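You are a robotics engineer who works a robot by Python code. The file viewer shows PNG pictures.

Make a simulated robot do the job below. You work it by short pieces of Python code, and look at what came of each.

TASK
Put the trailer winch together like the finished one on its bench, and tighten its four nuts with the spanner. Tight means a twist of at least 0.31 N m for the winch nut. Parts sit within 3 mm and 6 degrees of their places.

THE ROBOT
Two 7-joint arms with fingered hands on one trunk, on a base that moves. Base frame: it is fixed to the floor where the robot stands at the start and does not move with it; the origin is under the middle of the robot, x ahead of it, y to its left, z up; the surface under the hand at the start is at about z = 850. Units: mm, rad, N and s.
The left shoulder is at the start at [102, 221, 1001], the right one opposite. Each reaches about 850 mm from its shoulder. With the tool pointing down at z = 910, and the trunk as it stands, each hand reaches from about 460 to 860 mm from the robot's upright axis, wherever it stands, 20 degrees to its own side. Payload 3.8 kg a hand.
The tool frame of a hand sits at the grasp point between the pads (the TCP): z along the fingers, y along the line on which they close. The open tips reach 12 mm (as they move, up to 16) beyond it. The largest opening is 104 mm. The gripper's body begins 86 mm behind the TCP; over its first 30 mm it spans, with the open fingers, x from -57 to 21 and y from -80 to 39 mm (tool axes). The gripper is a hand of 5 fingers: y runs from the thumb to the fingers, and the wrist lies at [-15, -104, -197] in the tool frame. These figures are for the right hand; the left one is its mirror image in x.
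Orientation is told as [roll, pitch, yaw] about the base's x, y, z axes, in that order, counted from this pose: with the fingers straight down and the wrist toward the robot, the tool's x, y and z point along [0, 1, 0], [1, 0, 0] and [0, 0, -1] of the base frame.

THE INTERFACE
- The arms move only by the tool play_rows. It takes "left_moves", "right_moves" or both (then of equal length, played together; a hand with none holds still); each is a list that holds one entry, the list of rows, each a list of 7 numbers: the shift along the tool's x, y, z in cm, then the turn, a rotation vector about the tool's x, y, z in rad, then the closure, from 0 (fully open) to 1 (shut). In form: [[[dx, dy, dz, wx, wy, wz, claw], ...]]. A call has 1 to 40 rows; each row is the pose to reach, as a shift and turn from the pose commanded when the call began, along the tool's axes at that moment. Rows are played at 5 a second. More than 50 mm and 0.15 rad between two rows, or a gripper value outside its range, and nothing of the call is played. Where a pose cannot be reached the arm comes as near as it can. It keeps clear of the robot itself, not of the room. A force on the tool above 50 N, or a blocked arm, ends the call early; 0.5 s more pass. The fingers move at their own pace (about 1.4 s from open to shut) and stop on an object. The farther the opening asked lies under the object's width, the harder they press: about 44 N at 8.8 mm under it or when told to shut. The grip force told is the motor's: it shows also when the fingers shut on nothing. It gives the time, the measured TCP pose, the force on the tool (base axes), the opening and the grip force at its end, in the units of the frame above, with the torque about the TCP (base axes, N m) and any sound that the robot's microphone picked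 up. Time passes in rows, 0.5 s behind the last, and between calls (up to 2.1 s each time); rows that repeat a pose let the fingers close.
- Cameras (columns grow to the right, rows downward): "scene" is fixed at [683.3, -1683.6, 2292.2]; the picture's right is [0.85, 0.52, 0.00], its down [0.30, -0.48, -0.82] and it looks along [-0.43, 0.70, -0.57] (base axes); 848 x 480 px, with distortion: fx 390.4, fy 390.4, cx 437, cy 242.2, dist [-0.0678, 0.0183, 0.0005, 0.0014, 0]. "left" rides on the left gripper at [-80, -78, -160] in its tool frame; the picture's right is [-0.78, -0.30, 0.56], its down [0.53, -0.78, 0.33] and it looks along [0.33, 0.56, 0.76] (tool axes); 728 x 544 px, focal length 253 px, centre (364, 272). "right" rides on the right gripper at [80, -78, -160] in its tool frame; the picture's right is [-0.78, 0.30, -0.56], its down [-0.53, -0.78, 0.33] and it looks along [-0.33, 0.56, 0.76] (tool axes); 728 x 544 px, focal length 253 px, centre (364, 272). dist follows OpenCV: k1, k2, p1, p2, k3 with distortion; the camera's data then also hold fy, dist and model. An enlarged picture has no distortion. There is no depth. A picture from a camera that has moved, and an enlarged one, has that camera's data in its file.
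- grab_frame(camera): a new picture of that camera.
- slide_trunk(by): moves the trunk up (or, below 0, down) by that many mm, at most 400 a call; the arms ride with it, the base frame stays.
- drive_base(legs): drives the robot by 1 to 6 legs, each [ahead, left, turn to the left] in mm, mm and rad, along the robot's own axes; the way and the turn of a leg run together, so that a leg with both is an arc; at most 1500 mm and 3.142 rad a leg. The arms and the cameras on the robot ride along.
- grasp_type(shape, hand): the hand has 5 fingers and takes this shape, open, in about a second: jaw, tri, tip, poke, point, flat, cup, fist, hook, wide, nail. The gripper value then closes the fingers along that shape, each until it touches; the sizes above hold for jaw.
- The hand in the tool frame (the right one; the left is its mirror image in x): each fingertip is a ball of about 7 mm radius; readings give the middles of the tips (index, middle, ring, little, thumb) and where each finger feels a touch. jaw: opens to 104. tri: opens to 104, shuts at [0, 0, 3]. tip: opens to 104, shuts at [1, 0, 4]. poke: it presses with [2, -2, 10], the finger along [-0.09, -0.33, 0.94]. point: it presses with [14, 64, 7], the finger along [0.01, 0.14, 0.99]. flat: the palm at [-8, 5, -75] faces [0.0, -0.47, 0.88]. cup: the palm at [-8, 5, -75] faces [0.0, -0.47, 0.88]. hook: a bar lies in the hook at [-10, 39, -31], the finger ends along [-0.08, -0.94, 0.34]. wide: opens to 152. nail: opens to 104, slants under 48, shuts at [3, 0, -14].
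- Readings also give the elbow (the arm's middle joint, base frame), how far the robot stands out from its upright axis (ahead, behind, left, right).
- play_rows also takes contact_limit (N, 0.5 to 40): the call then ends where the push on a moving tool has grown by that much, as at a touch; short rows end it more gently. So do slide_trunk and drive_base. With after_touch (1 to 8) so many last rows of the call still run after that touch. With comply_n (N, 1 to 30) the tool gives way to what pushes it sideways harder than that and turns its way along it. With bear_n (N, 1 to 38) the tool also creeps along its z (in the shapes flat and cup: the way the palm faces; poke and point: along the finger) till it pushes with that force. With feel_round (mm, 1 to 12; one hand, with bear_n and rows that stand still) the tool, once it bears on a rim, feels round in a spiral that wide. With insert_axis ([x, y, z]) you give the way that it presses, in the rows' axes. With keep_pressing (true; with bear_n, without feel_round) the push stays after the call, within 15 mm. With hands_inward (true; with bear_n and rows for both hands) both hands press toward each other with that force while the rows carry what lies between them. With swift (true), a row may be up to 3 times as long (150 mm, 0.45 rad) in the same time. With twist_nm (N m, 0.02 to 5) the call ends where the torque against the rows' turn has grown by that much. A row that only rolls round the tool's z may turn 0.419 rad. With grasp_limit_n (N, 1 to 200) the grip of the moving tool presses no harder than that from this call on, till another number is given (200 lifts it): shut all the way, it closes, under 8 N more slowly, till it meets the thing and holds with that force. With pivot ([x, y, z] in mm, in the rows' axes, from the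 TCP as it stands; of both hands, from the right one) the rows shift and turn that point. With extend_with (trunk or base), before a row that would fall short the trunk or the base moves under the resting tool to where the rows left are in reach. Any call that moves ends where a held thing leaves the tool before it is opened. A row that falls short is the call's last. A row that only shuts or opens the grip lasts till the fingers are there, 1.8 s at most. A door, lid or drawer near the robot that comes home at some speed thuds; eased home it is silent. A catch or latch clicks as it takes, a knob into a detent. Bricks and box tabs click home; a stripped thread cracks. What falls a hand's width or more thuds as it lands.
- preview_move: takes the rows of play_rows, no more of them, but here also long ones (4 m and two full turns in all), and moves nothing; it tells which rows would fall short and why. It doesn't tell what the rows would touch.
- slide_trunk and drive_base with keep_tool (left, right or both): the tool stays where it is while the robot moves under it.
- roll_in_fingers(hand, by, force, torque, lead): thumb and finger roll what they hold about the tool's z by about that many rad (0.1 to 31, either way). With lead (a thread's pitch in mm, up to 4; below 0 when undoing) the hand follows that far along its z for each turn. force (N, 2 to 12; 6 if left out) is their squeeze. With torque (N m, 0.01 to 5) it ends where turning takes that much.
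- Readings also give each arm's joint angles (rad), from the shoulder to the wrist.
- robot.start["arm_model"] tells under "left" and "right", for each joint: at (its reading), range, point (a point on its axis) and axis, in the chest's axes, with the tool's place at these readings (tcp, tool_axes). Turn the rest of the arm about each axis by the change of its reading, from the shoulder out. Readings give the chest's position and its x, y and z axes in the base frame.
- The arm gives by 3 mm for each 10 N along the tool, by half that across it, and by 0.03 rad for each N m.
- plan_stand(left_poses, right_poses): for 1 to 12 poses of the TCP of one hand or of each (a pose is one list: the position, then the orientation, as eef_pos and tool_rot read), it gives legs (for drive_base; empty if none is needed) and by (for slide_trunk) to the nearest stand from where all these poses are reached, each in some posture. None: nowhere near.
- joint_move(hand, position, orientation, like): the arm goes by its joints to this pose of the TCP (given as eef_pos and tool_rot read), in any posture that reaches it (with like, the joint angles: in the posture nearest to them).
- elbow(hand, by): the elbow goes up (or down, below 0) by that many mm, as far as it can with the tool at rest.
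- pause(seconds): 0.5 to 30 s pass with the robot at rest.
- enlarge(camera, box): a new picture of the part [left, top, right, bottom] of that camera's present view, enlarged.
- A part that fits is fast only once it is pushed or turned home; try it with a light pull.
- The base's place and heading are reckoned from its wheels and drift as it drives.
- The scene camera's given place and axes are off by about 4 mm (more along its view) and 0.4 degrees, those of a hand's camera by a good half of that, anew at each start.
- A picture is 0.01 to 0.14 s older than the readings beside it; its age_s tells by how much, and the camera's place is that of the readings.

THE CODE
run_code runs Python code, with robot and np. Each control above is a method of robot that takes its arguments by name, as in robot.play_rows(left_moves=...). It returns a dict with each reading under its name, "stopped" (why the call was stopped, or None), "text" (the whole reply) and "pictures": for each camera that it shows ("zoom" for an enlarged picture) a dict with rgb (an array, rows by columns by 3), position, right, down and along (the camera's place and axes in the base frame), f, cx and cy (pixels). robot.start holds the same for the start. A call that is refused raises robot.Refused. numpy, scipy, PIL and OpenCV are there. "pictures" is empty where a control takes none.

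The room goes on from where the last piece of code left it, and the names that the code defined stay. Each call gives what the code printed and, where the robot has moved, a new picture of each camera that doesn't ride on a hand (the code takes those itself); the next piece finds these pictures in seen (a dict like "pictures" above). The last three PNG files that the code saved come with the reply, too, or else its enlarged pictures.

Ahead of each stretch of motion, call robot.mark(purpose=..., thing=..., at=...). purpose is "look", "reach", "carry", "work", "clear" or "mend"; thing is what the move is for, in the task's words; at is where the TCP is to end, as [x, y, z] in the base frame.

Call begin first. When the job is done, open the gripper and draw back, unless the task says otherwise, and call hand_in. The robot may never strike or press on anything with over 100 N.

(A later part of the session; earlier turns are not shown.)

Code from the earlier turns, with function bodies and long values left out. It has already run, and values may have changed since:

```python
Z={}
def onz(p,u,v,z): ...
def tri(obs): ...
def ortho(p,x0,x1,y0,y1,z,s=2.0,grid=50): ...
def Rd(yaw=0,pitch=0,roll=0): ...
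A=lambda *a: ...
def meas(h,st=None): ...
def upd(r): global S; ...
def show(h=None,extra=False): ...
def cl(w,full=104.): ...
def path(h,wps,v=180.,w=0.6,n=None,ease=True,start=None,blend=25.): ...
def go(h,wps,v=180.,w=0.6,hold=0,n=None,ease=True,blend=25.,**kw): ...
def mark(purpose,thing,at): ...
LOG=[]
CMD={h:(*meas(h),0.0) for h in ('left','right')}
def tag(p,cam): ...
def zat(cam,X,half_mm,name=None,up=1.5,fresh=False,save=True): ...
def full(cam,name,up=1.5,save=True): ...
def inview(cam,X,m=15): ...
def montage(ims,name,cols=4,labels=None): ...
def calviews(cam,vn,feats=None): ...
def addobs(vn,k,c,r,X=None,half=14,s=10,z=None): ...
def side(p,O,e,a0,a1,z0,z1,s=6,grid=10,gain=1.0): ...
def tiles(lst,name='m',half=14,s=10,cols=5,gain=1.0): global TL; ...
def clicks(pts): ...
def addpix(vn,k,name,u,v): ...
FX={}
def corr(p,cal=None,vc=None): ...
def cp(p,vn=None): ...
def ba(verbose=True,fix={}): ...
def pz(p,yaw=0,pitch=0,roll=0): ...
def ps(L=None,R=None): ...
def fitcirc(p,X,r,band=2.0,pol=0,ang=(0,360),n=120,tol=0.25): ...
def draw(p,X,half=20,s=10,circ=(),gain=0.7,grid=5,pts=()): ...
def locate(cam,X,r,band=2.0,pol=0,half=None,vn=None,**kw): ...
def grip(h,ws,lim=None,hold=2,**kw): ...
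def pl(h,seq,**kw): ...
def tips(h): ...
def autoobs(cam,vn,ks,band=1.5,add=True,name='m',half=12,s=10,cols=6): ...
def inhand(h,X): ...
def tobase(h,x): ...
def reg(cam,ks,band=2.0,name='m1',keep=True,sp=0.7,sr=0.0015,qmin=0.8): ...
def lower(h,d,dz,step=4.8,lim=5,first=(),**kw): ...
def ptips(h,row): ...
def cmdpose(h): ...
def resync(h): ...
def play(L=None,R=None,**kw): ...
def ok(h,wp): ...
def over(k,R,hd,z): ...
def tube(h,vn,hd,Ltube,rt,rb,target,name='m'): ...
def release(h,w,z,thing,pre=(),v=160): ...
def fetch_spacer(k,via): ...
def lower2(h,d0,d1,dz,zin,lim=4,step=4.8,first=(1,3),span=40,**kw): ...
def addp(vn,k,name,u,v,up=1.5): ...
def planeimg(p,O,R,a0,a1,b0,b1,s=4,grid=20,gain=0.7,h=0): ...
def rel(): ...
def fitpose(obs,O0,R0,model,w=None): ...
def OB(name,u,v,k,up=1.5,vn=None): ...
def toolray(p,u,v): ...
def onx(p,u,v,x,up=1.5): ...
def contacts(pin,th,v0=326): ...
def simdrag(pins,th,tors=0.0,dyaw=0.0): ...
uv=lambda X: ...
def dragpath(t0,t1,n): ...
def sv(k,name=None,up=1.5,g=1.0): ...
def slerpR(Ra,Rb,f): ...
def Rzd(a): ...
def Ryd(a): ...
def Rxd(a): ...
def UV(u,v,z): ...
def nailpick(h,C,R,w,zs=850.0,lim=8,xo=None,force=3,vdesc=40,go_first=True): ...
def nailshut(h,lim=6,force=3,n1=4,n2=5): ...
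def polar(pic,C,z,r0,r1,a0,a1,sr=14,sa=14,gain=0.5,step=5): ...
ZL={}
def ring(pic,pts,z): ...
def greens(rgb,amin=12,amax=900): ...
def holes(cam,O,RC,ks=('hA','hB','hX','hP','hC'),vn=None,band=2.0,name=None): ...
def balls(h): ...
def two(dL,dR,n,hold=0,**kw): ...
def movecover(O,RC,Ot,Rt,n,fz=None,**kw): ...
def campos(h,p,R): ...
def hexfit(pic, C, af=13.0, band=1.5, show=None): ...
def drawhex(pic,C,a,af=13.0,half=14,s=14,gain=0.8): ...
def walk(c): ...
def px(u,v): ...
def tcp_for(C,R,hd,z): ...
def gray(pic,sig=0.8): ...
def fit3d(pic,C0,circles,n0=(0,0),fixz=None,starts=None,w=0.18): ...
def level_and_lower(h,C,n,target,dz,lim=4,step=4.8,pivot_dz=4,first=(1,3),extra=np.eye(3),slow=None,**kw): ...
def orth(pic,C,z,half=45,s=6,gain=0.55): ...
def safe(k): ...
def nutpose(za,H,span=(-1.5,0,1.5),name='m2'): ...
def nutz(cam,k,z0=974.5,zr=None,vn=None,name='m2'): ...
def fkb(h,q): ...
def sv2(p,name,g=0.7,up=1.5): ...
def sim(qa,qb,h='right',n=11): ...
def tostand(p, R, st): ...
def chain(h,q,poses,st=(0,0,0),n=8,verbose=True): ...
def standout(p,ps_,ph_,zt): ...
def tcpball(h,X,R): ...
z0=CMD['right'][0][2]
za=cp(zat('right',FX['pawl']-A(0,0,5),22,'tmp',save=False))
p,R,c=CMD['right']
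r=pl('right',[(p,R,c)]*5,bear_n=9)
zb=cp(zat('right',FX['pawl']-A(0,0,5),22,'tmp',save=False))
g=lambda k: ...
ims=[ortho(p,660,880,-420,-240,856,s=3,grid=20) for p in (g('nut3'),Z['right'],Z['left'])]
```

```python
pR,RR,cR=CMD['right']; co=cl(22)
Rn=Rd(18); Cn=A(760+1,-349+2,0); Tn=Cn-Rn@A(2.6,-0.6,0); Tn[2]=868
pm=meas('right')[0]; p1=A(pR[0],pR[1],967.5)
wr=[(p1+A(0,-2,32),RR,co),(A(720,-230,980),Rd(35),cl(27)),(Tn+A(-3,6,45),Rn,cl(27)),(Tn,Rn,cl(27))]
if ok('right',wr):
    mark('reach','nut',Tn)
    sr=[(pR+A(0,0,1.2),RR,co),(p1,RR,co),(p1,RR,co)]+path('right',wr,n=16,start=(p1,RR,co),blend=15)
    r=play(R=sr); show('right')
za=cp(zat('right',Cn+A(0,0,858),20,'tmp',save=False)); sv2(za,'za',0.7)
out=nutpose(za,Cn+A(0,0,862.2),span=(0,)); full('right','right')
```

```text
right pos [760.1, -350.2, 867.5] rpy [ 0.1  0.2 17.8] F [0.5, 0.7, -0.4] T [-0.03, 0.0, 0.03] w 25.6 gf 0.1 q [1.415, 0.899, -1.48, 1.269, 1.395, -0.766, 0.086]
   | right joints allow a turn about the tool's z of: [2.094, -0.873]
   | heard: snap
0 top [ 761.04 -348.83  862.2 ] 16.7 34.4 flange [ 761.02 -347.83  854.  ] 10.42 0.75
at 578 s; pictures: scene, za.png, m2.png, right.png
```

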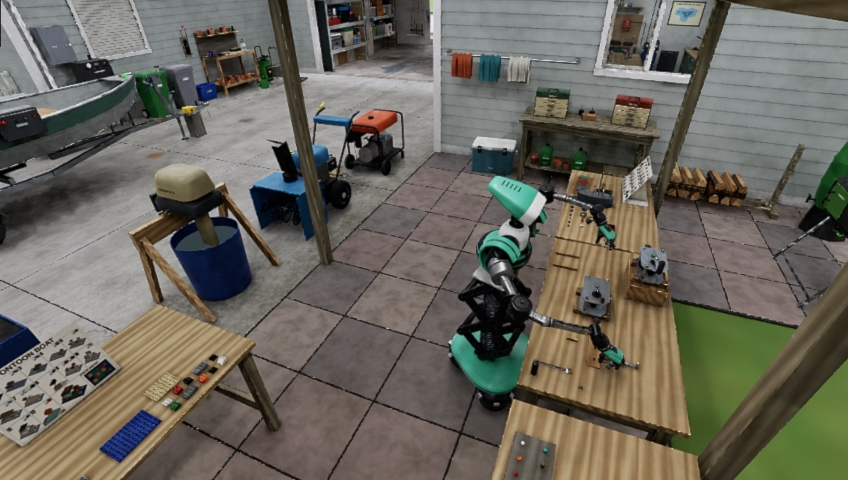

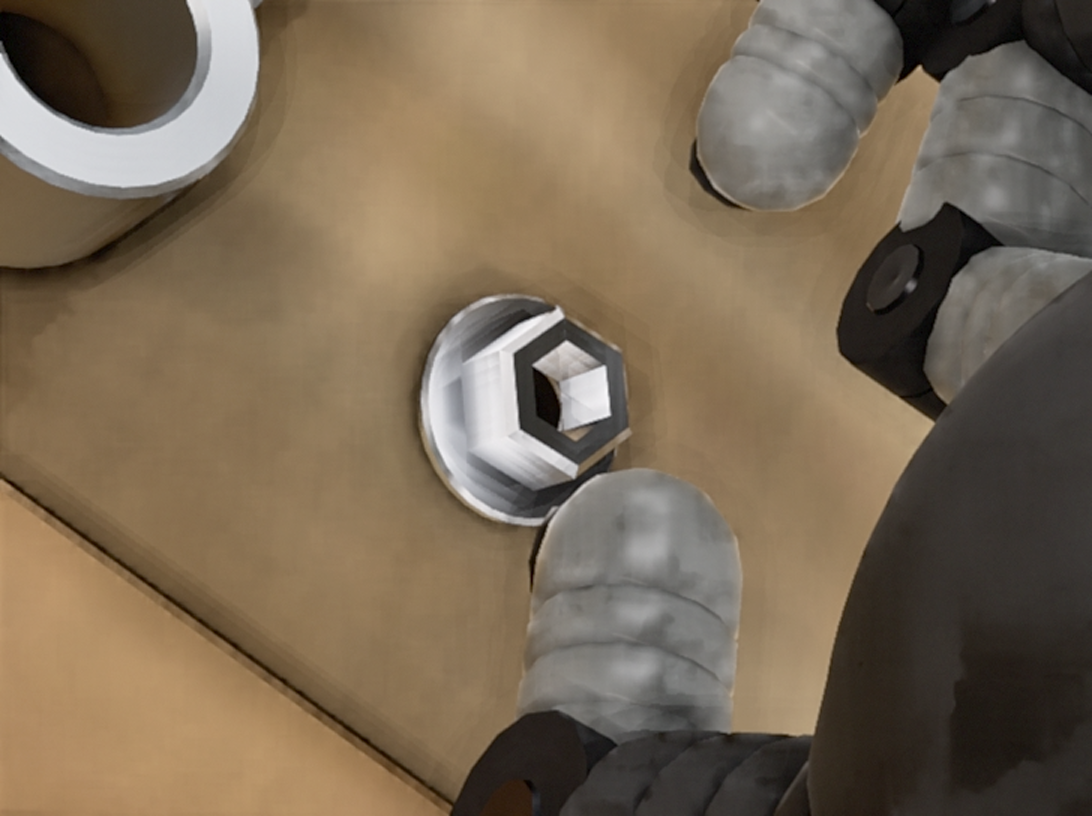

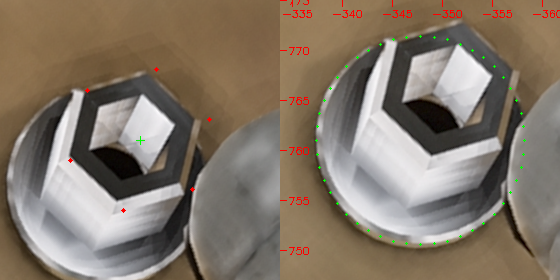

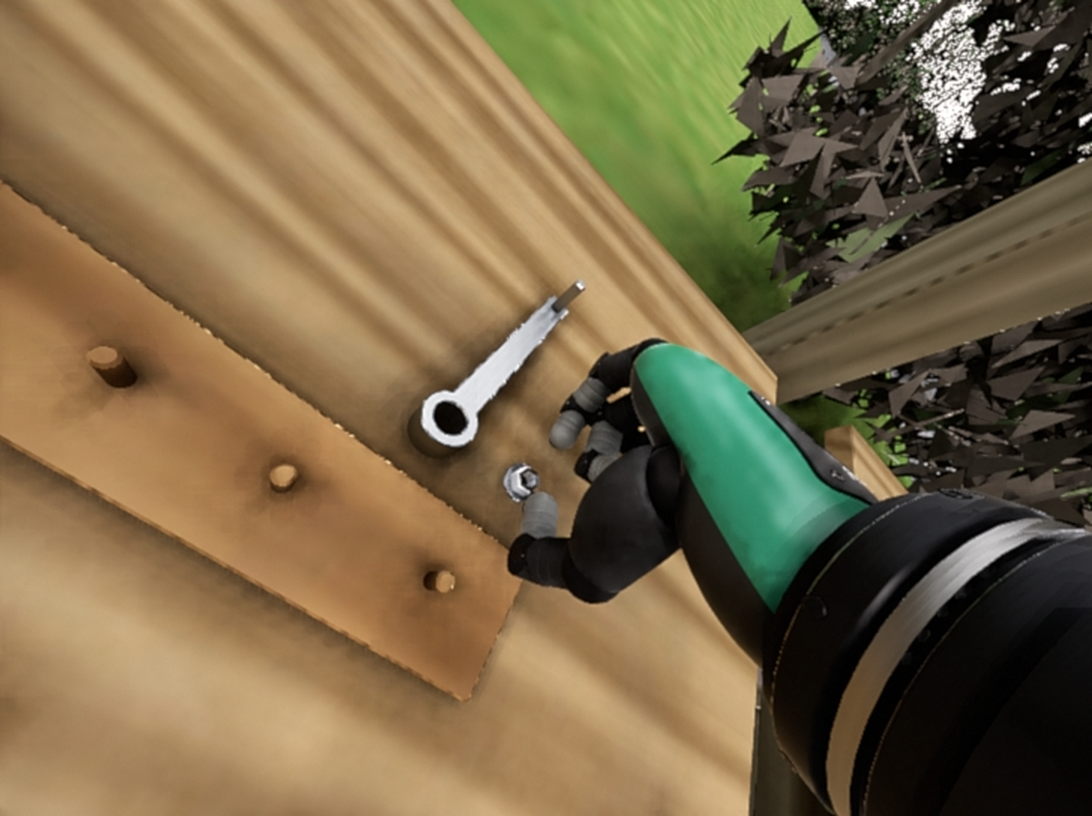

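```python
for x in LOG:
    h=[l for l in x['text'].split('\n') if 'heard' in l]
    if h: print(x['time'],h)
zs=zat('scene',A(630,-45,975),70,'zs'); zl=zat('left',A(640,-55,980),40,'zl')
```

```text
578.1 ['heard: snap']
at 578 s; pictures: zs.png, zl.png
```

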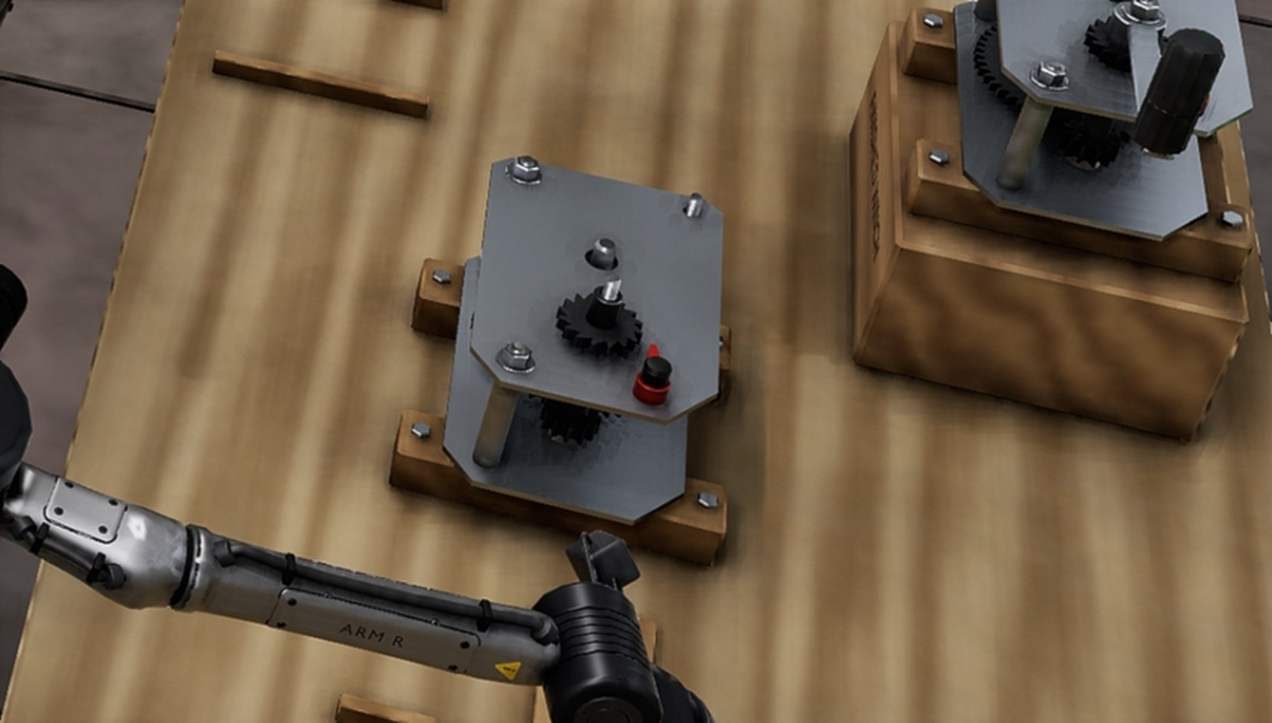

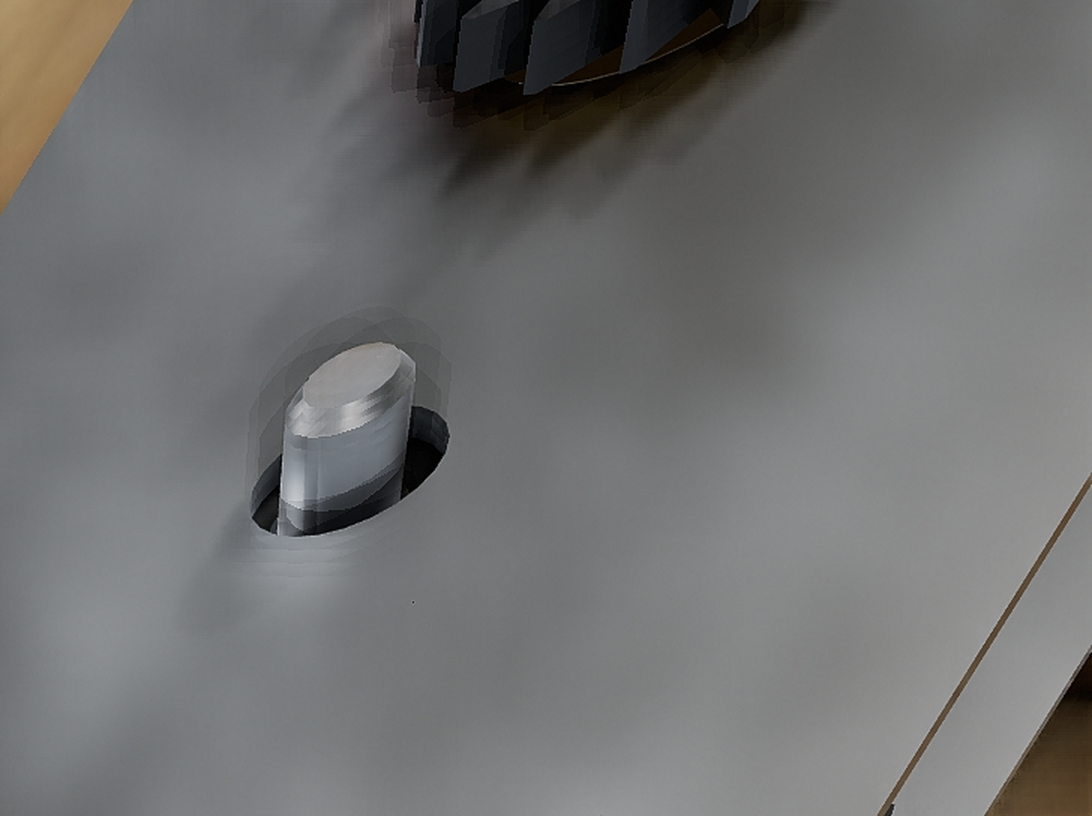

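```python
for x in LOG:
    if 329<x['time']<342: print(x['time'],x['left_wrist_force'],x['left_eef_pos'])
def picknut(Cn,Rn,h='right'):
    pr,Rr=meas(h); dp=CMD[h][0]-pr
    C_=A(Cn[0],Cn[1],0)+0.6*A(dp[0],dp[1],0)
    Tn=C_-Rn@A(2.2,-0.6,0); Tn[2]=845.0; c=cl(27)
    mark('reach','nut',Tn)
    pl(h,[(A(Tn[0],Tn[1],z),Rn,c) for z in (864,857,850.5,846.5,845)])
    nailshut(h,lim=5,n1=4,n2=8)
    p,R,c=CMD[h]; mark('carry','nut',p+A(0,0,30))
    pl(h,[(p+A(0,0,k),R,1.0) for k in (3,9,16,23,28,30)]); show(h); tips(h)
    global za
    H=tobase(h,A(2.0,-1,-19.0)); za=cp(zat(h,H,18,'tmp',save=False)); sv2(za,'za',0.7)
picknut(A(761.0,-347.9),Rd(17))
```

```text
330.2 [0.3, -0.1, 1.8] [608.4, -30.3, 956.1]
332.5 [-0.6, 0.0, -1.0] [609.5, -31.1, 964.8]
336.0 [-0.4, 0.1, 2.8] [610.4, -28.9, 960.7]
341.0 [0.1, 0.7, -0.7] [551.0, 166.5, 856.0]
right pos [764.1, -348.5, 845.5] rpy [ 0.   0.3 17.1] F [1.2, 0.3, 2.9] T [-0.06, 0.12, 0.02] w 26.7 gf 0.0 q [1.379, 0.869, -1.484, 1.227, 1.377, -0.728, 0.093]
   | left_mean force: [0.15, -0.26, 0.03]
   | right_mean force: [0.96, -0.05, 2.04]
   | right_touch: [-, -, -, -, [0.6, -36.8, -9.4]]
   | right joints allow a turn about the tool's z of: [1.92, -0.873]
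right pos [762.6, -350.3, 845.0] rpy [ 0.   0.1 17.1] F [0.0, -1.5, 3.6] T [0.01, -0.06, 0.04] w 10.4 gf 5.3 q [1.375, 0.873, -1.484, 1.229, 1.375, -0.723, 0.093]
   | left_mean force: [-0.02, -0.18, 0.01]
   | right_mean force: [-0.34, -0.15, 2.73]
   | right_touch: [[2.3, 6.2, -8.5], -, -, -, [0.1, -9.5, -9.3]]
   | right joints allow a turn about the tool's z of: [1.92, -0.873]
right tips [[3.1, 11.5, -15.0], [-8.8, -2.7, -55.7], [-24.9, -4.9, -64.3], [-36.6, -5.8, -68.5], [3.4, -14.4, -14.7]]
right pos [764.1, -349.5, 874.4] rpy [-0.1  0.2 17.1] F [0.7, 0.2, 0.0] T [0.01, 0.04, -0.01] w 9.8 gf 5.1 q [1.414, 0.897, -1.461, 1.272, 1.374, -0.785, 0.106]
   | right_touch: [[1.5, 6.5, -9.4], -, -, -, [0.1, -9.0, -10.7]]
   | right joints allow a turn about the tool's z of: [1.92, -0.873]
right tips [[3.1, 10.3, -12.7], [-8.8, -2.7, -55.7], [-24.9, -4.9, -64.3], [-36.6, -5.8, -68.5], [3.4, -14.4, -14.7]]
at 585 s; pictures: scene, za.png
```

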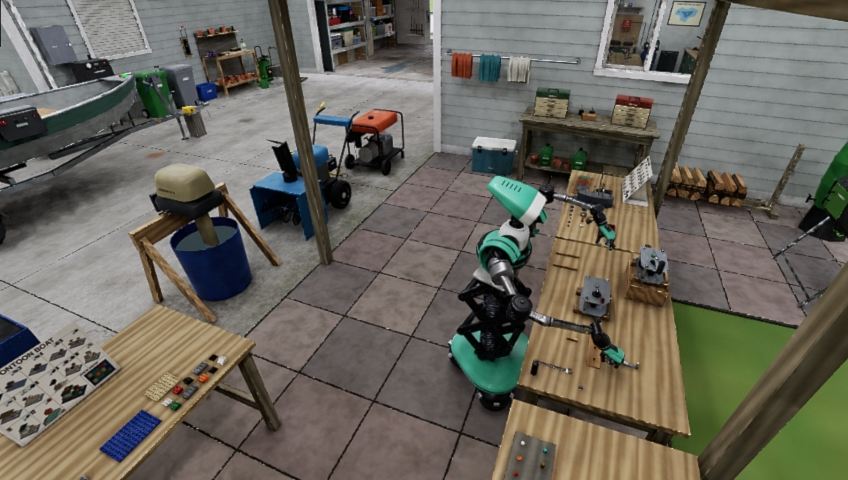

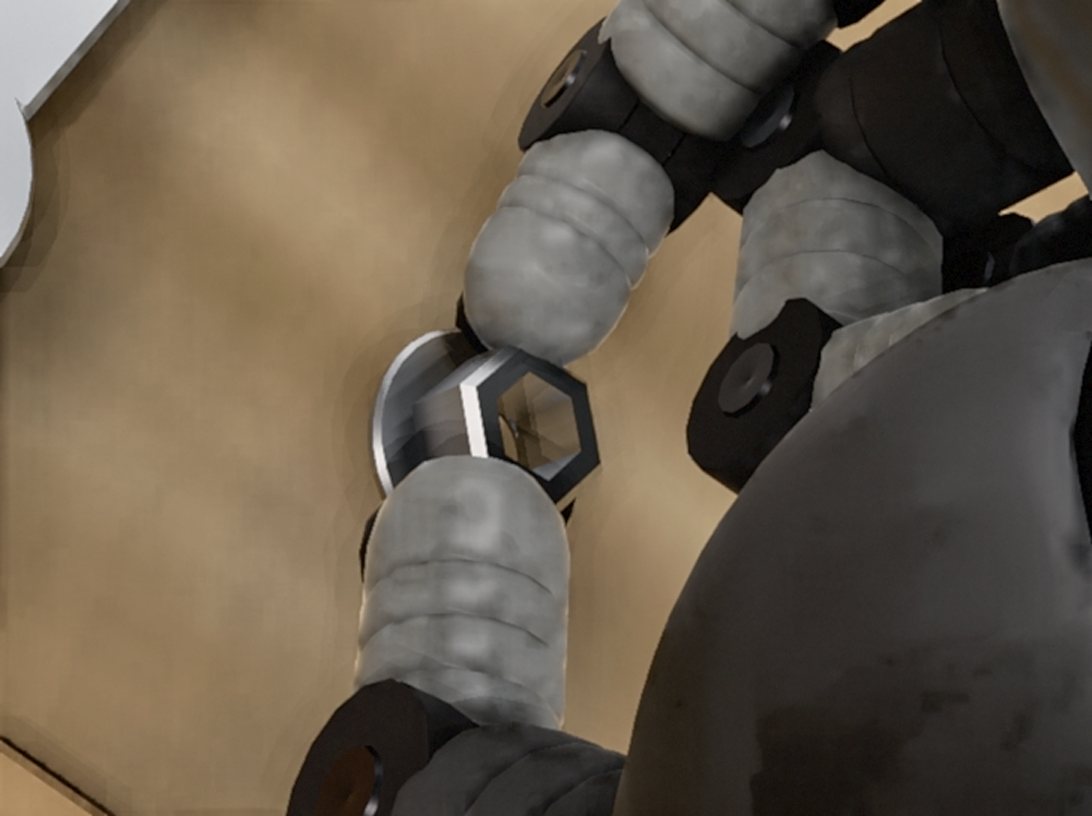

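```python
p,R,c=CMD['right']; Tn=p+15*A(np.cos(np.radians(0)),np.sin(np.radians(0)),0); Tn[2]=844.8
mark('mend','nut',Tn)
pr,Rr=meas('right'); Ct=onz(za,*px(540,426),pr[2]+17); hd=inhand('right',Ct); print(hd.round(2))
seq=[(A(p[0]+(Tn[0]-p[0])*f,Tn[1],z),R,1.0) for f,z in ((.25,870),(.6,862),(.9,854),(1,848),(1,845.6),(1,844.8))]
seq+=[(Tn,R,cl(27))]*2
pl('right',seq); show('right')
za=cp(zat('right',tobase('right',A(2,-1,-17)),20,'tmp',save=False)); sv2(za,'za',0.7)
out=nutpose(za,A(*tobase('right',hd)[:2],862.2),span=(0,)); print(inhand('right',out[0][2]).round(2))
```

```text
[ -0.67  -1.61 -16.99]
right pos [778.6, -348.9, 845.0] rpy [ 0.   0.2 17.1] F [-0.7, 0.3, -1.8] T [-0.04, 0.04, 0.01] w 26.6 gf 0.2 q [1.368, 0.813, -1.45, 1.131, 1.401, -0.738, 0.031]
   | left_mean force: [-0.07, -0.24, 0.31]
   | right_mean force: [-0.09, -0.18, 0.2]
   | right joints allow a turn about the tool's z of: [1.745, -0.698]
0 top [ 778.53 -352.9   862.2 ] 24.7 30.2 flange [ 778.97 -352.79  854.  ] 10.48 0.86
[-3.83 -0.82 -9.  ]
at 588 s; pictures: scene, za.png, m2.png
```

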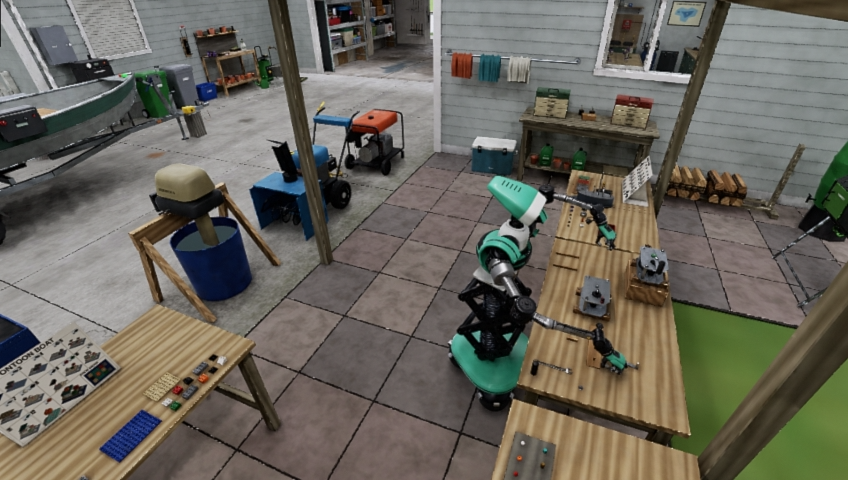

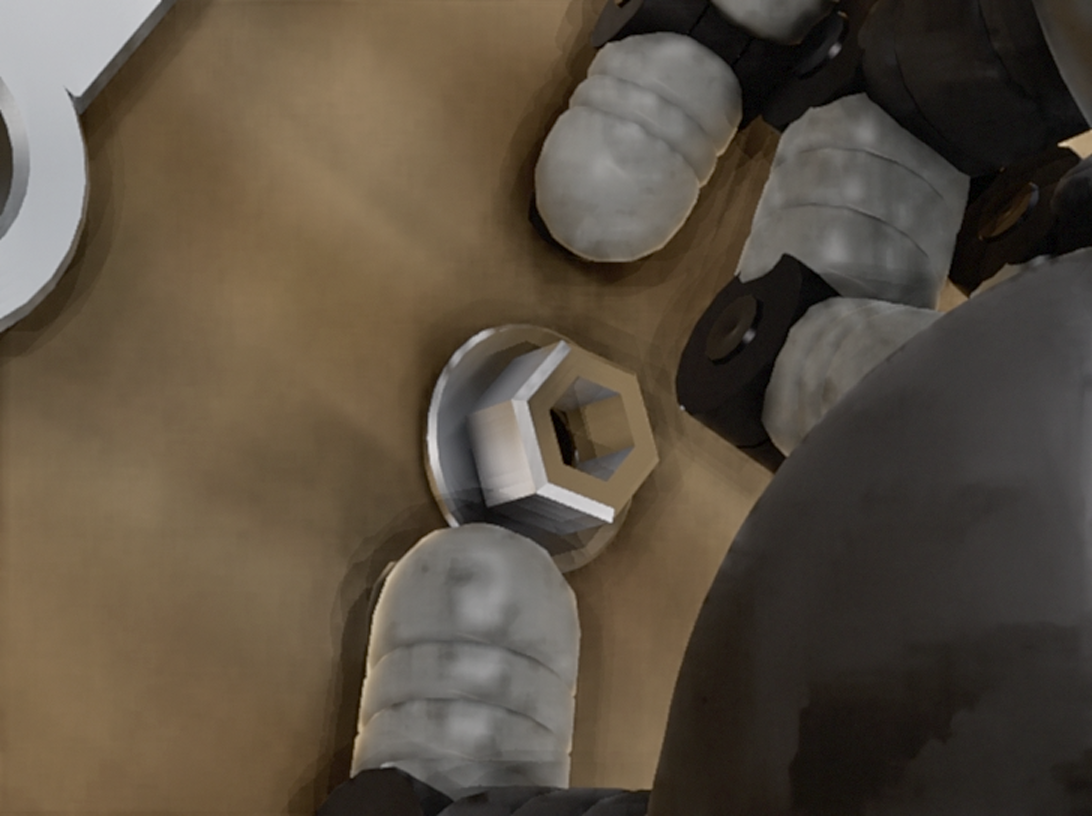

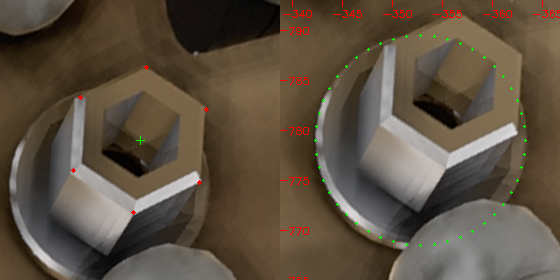

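```python
pr,Rr=meas('right'); p,R,c=CMD['right']; dp=p-pr
Rn=Rd(23); Tn=A(778.7+dp[0],-352.8+dp[1],0)-Rn@A(2.2,-0.6,0); Tn[2]=844.8
mark('mend','nut',Tn)
pl('right',[(p+(Tn-p)*0.5,slerpR(R,Rn,.5),c),(Tn,Rn,c)])
nailshut('right',lim=5,n1=4,n2=8)
p,R,c=CMD['right']; mark('carry','nut',p+A(0,0,30))
pl('right',[(p+A(0,0,k),R,1.0) for k in (3,9,16,23,28,30)]); show('right'); tips('right')
H=tobase('right',A(2.0,-1,-19.0)); za=cp(zat('right',H,18,'tmp',save=False)); sv2(za,'za',0.7)
```

```text
right pos [781.9, -354.2, 842.3] rpy [-0.1 -0.5 23. ] F [0.4, 0.3, 3.3] T [0.05, 0.01, -0.02] w 27.0 gf 0.1 q [1.34, 0.796, -1.4, 1.061, 1.527, -0.745, -0.208]
   | left_mean force: [0.01, 0.09, -0.22]
   | right_mean force: [0.27, 0.0, 1.41]
   | right_touch: [[5.7, 16.6, -7.1], -, -, -, [2.0, -20.8, -7.0]]
   | right joints allow a turn about the tool's z of: [1.92, -0.524]
right pos [779.4, -355.3, 843.2] rpy [-0.1 -0.2 23. ] F [-0.6, 0.6, 4.1] T [0.03, -0.01, 0.02] w 15.4 gf 5.4 q [1.34, 0.798, -1.398, 1.063, 1.525, -0.749, -0.206]
   | left_mean force: [0.06, -0.06, 0.2]
   | right_mean force: [0.34, 0.22, 3.55]
   | right_touch: [[2.7, 10.8, -7.8], -, -, -, [2.3, -10.4, -7.7]]
   | right joints allow a turn about the tool's z of: [1.92, -0.524]
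right tips [[3.1, 14.4, -14.3], [-8.9, -2.9, -55.0], [-25.6, -7.7, -63.1], [-36.3, -7.4, -67.9], [2.7, -15.9, -14.7]]
right pos [780.7, -354.0, 871.9] rpy [-0.1 -0.2 23. ] F [0.3, -0.5, 0.8] T [-0.01, 0.0, 0.01] w 15.4 gf 3.1 q [1.381, 0.822, -1.384, 1.108, 1.508, -0.805, -0.175]
   | right_touch: [[1.9, 9.9, -8.1], -, -, -, [2.6, -11.1, -8.4]]
   | right joints allow a turn about the tool's z of: [1.92, -0.524]
right tips [[2.9, 15.0, -13.4], [-9.7, -4.2, -53.9], [-25.5, -6.1, -60.6], [-36.3, -6.7, -67.1], [1.9, -16.1, -15.2]]
at 593 s; pictures: scene, za.png
```

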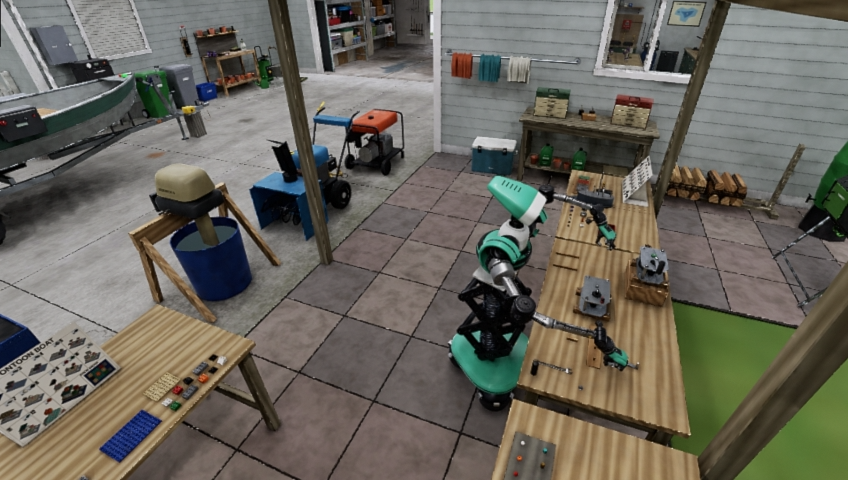

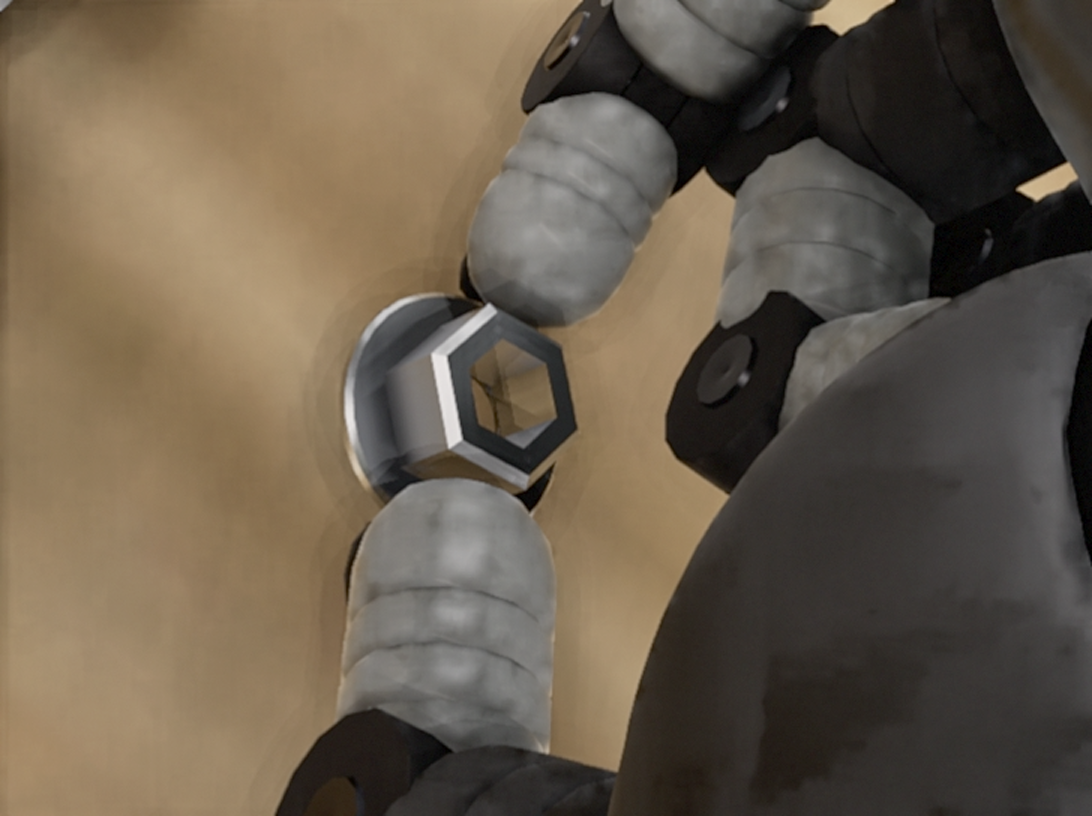

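```python
pr,Rr=meas('right'); Ct=onz(za,*px(513,393),pr[2]+19.0); hdN=inhand('right',Ct); print(hdN.round(2))
Rn=Rd(35); Tb=tcp_for(FX['studA'],Rn,hdN,974.0); p=CMD['right'][0]
wr=[(A(745,-290,965),Rd(25),1.0),(A(690,-90,1015),Rd(30),1.0),(Tb+A(10,-45,34),Rn,1.0),(Tb+A(0,0,9),Rn,1.0),(Tb,Rn,1.0)]
if ok('right',wr):
    mark('carry','nut',Tb); go('right',wr,v=140,blend=30); show('right')
za=cp(zat('right',FX['studA']+A(0,0,6),20,'tmp',save=False)); sv2(za,'za',0.7)
zb=cp(zat('left',FX['studA']+A(0,0,4),18,'tmp',save=False)); sv2(zb,'zb',0.7)
```

```text
[  3.39  -1.06 -19.01]
right pos [638.1, 112.1, 973.5] rpy [-0.2  0.2 34.8] F [0.0, 0.3, 0.4] T [0.0, 0.02, -0.02] w 15.3 gf 3.6 q [1.63, 0.079, -1.52, 1.401, 1.063, -1.134, 0.803]
   | right_touch: [[3.1, 10.1, -7.9], -, -, -, [3.0, -11.2, -7.8]]
   | right joints allow a turn about the tool's z of: [1.222, -1.396]
at 598 s; pictures: scene, za.png, zb.png
```

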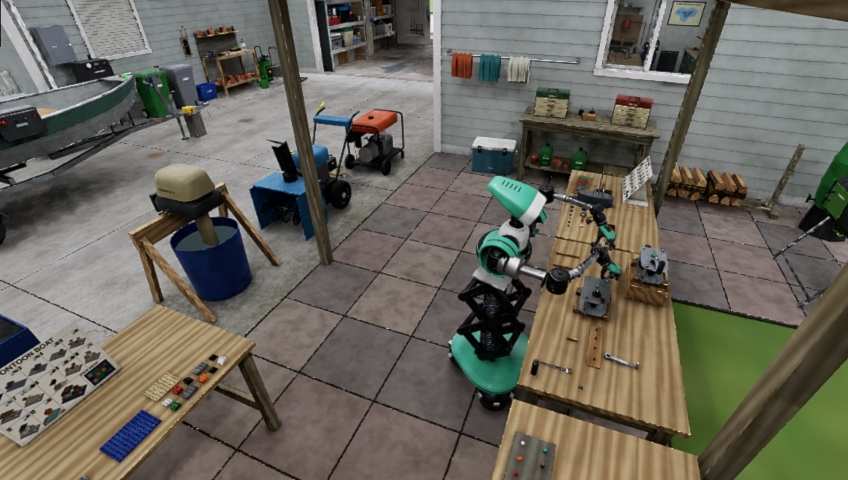

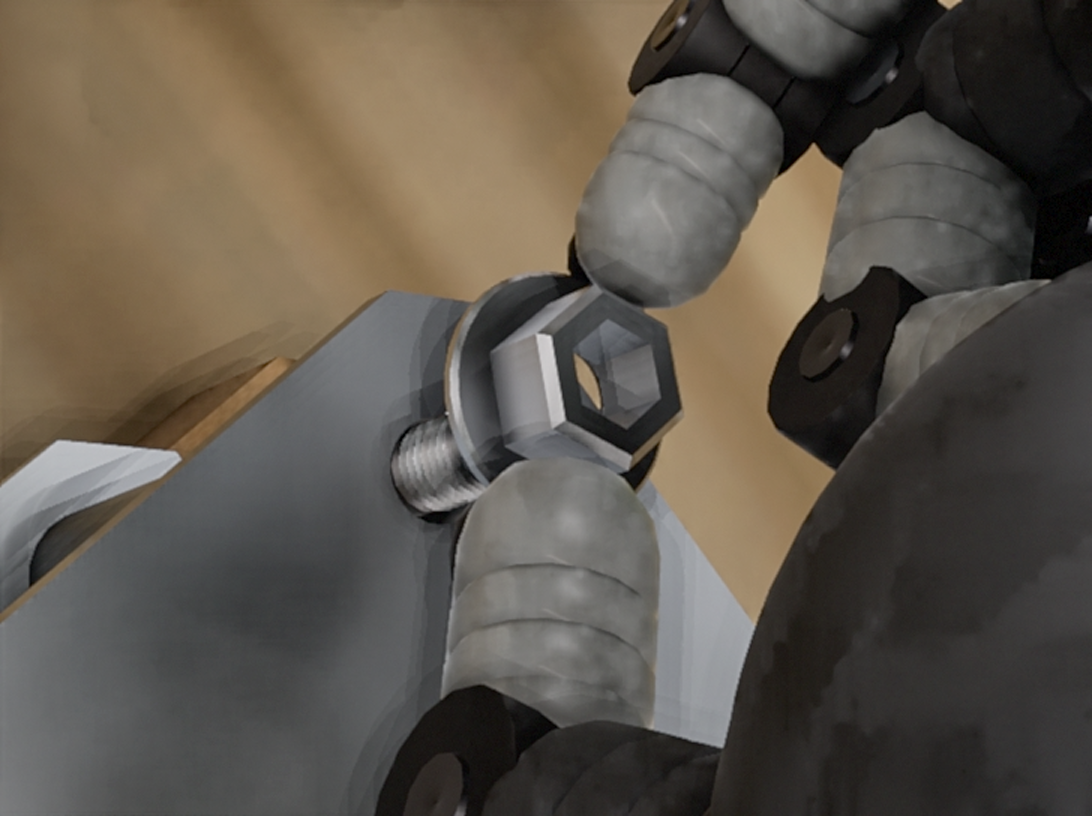

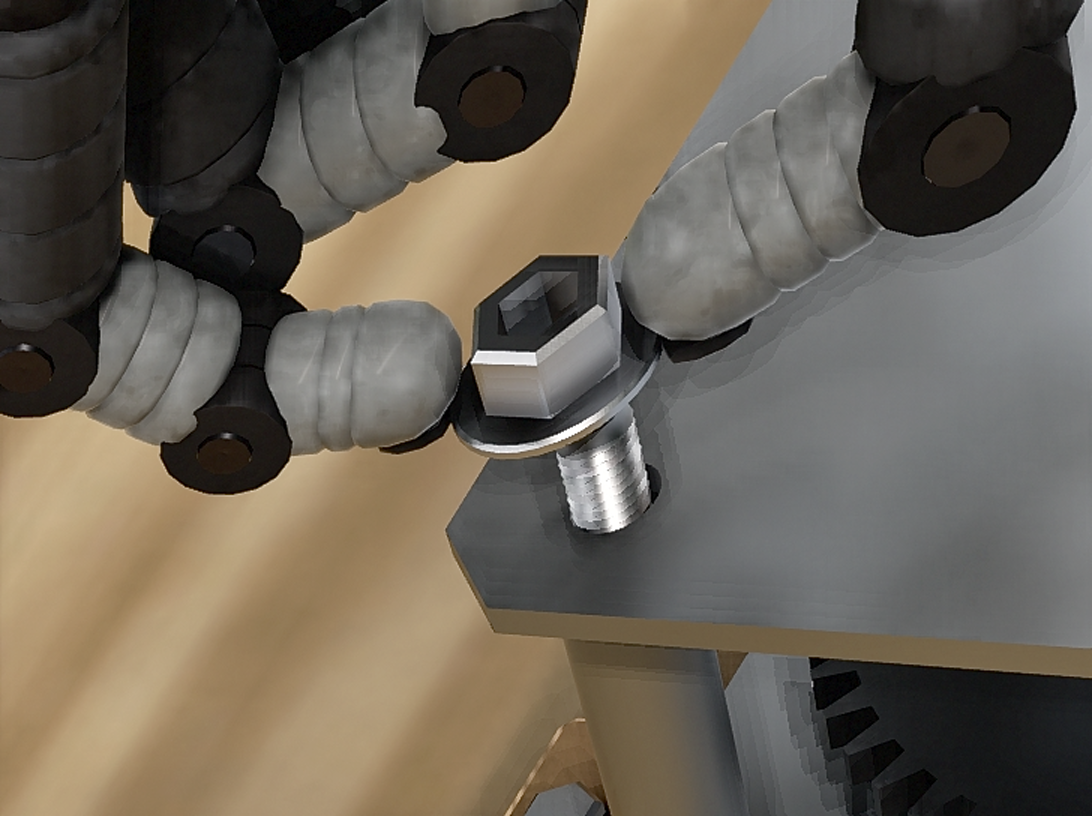

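```python
c,a,e=ring(za,[(432,419),(405,431),(391,460),(397,494),(420,517),(445,523)],964.5); print('hole R',c.round(2),e)
c2,a,e=ring(zb,[(648,464),(660,478),(657,503),(635,526),(603,535),(578,528),(569,515)],964.5); print('hole L',c2.round(2),e)
zb2=dict(zb); zb2['position']=np.array(zb['position'])+A(c[0]-c2[0],c[1]-c2[1],0)
X,res=tri([(za,*px(616,373)),(zb2,*px(544,302))]); print('top',X.round(2),res,inhand('right',X).round(2))
c3,a,e=ring(za,[(560,274),(515,279),(478,308),(460,350),(459,400),(472,450),(490,483),(640,488),(656,450)],X[2]-8.2); print('flange R',c3.round(2),e)
c4,a,e=ring(zb2,[(463,393),(456,420),(475,443),(520,448),(575,430),(625,395),(655,355),(660,335)],X[2]-8.2); print('flange L',c4.round(2),e)
zx=cp(zat('right',FX['axle'],16,'tmp',save=False)); Cx,rx,qx=fitcirc(zx,FX['axle'],4.45,2.0); print('axle',(Cx-FX['axle']).round(2),rx,qx, FX['studA'])
```

```text
hole R [633.46 110.96   4.58] 0.08153027766672061
hole L [632.57 110.83   4.76] 0.292960919546144
top [633.89 113.73 994.09] [0.04 0.04] [  3.68  -2.61 -20.59]
flange R [634.14 113.44  10.17] 0.2572823820428738
flange L [633.96 114.13   9.83] 0.3530964208807461
axle [-0.66 -2.22  0.  ] 4.519606623649066 0.6583333333333333 [634.719 113.824 976.694]
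at 598 s; pictures: 1529_zoom.png
```

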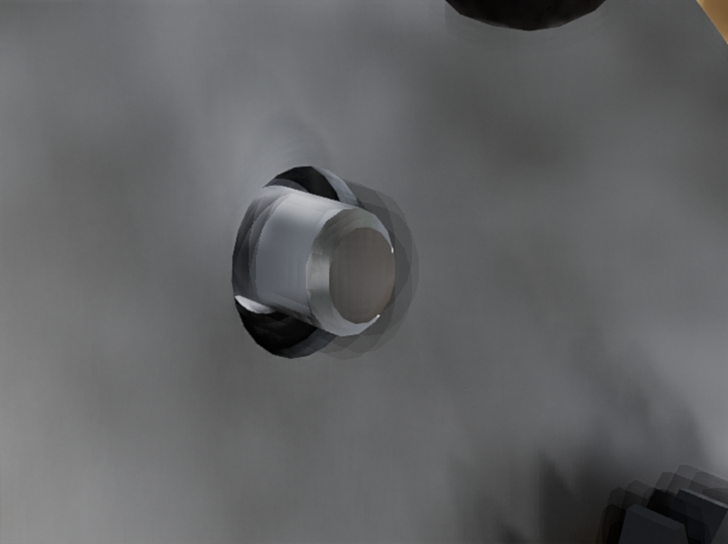

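```python
mark('carry','nut',CMD['right'][0]-A(0,0,14))
z0=CMD['right'][0][2]
r=lower('right',(-0.3,-2.2),18,step=2.5,lim=2,first=(1,3)); show('right'); print(z0-CMD['right'][0][2])
zb=cp(zat('left',FX['studA']+A(0,0,0),18,'tmp',save=False)); sv2(zb,'zb',0.7)
za=cp(zat('right',FX['studA'],20,'tmp',save=False)); sv2(za,'za',0.7)
```

```text
STOPPED: stopped in row 8 (right hand): the force on the tool changed by as much as was asked; the commanded pose now lies on the row's line, as far along as the tool got
right pos [638.4, 110.7, 959.2] rpy [-0.2  0.1 34.8] F [-0.1, 0.3, 1.0] T [0.01, -0.02, -0.02] w 15.5 gf 3.0 q [1.606, 0.089, -1.532, 1.41, 1.037, -1.117, 0.812]
   | right_touch: [[2.9, 9.9, -7.2], -, -, -, [3.9, -10.6, -7.8]]
   | right joints allow a turn about the tool's z of: [1.222, -1.396]
   | stopped in row 8 (right hand): the force on the tool changed by as much as was asked; the commanded pose now lies on the row's line, as far along as the tool got
14.0
at 600 s; pictures: scene, zb.png, za.png
```

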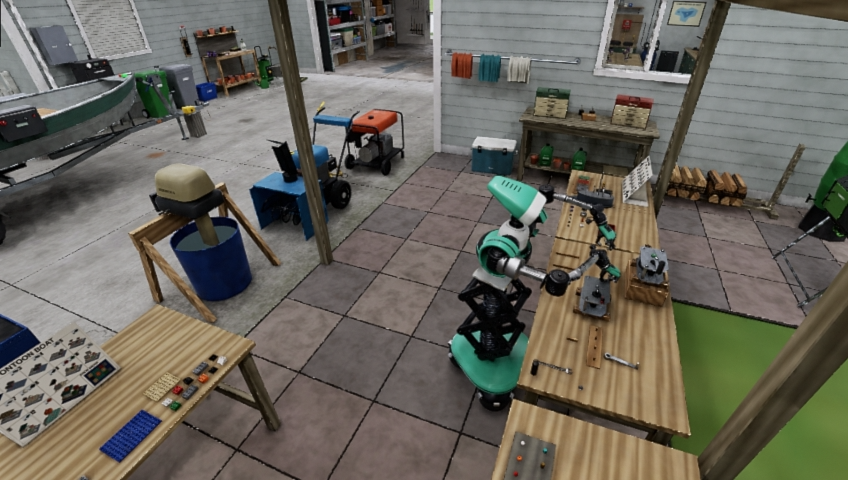

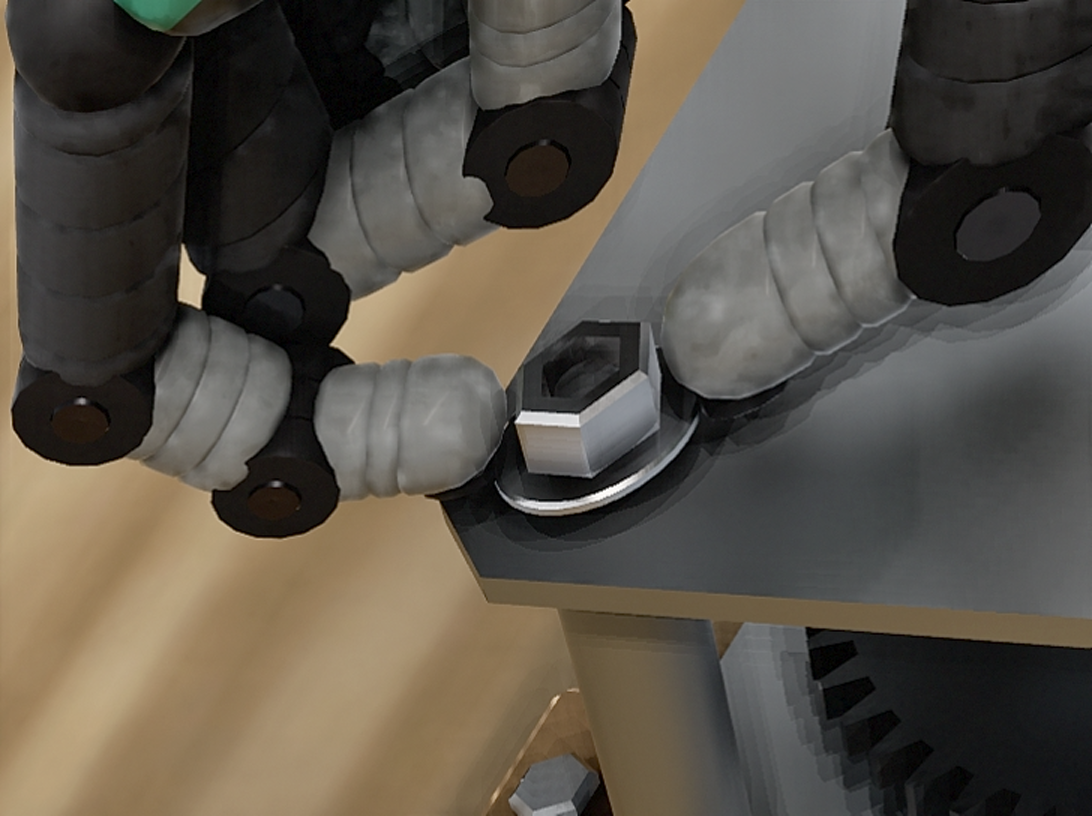

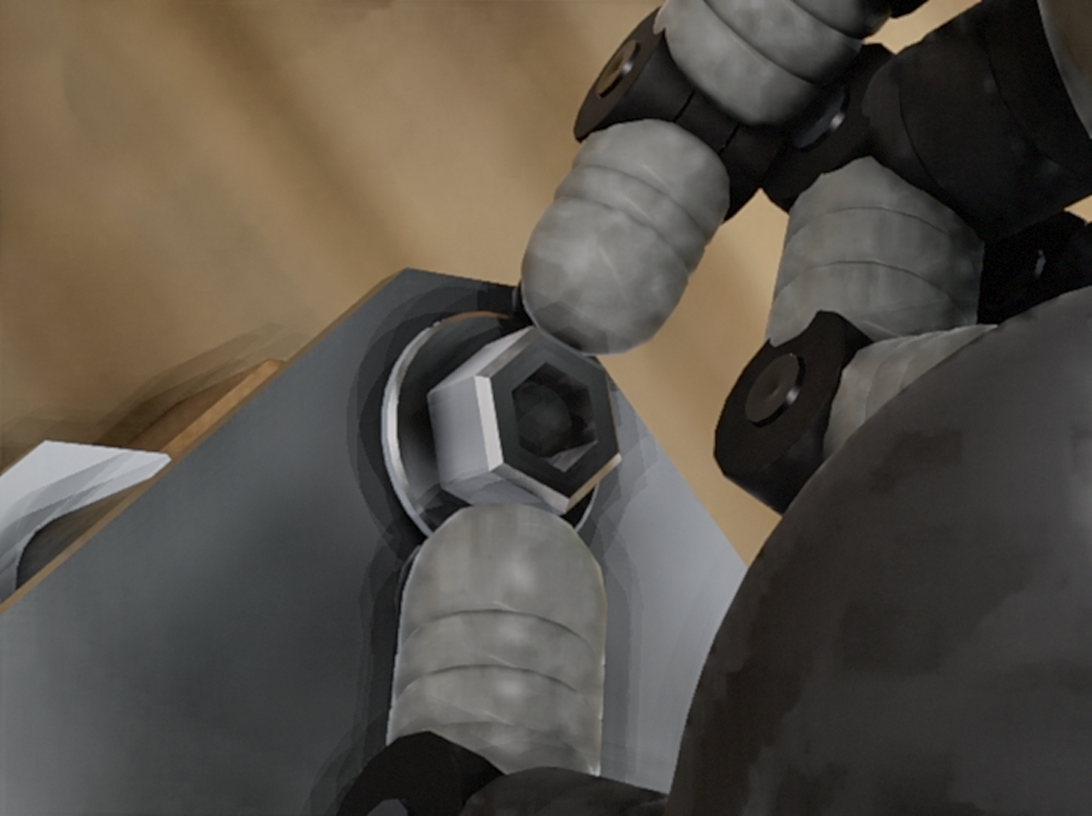

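```python
mark('work','nut',CMD['right'][0]-A(0,0,4))
r=robot.roll_in_fingers(hand='right',by=21,force=6,torque=0.04,lead=1.25); upd(r)
print([l for l in r['text'].split('\n') if not l.startswith(('left','right','chest','robot','trunk','stands'))]); resync('right'); show('right'); tips('right')
zb=cp(zat('left',FX['studA']+A(0,0,0),18,'tmp',save=False)); sv2(zb,'zb',0.7)
za=cp(zat('right',FX['studA'],20,'tmp',save=False)); sv2(za,'za',0.7)
```

```text
['time: 659.5', 'fingers rolled: 19.373', 'strokes: 30']
right pos [637.7, 109.3, 955.6] rpy [-0.2  0.1 34.8] F [-1.2, 0.7, 0.1] T [0.0, -0.02, 0.0] w 23.2 gf 0.0 q [1.599, 0.089, -1.536, 1.412, 1.03, -1.114, 0.817]
   | fingers rolled: 19.373
   | strokes: 30
right tips [[3.4, 19.2, -13.5], [-8.9, -3.8, -46.2], [-25.3, -5.8, -53.0], [-35.6, -6.4, -59.7], [4.2, -19.4, -14.7]]
at 659 s; pictures: scene, zb.png, za.png
```

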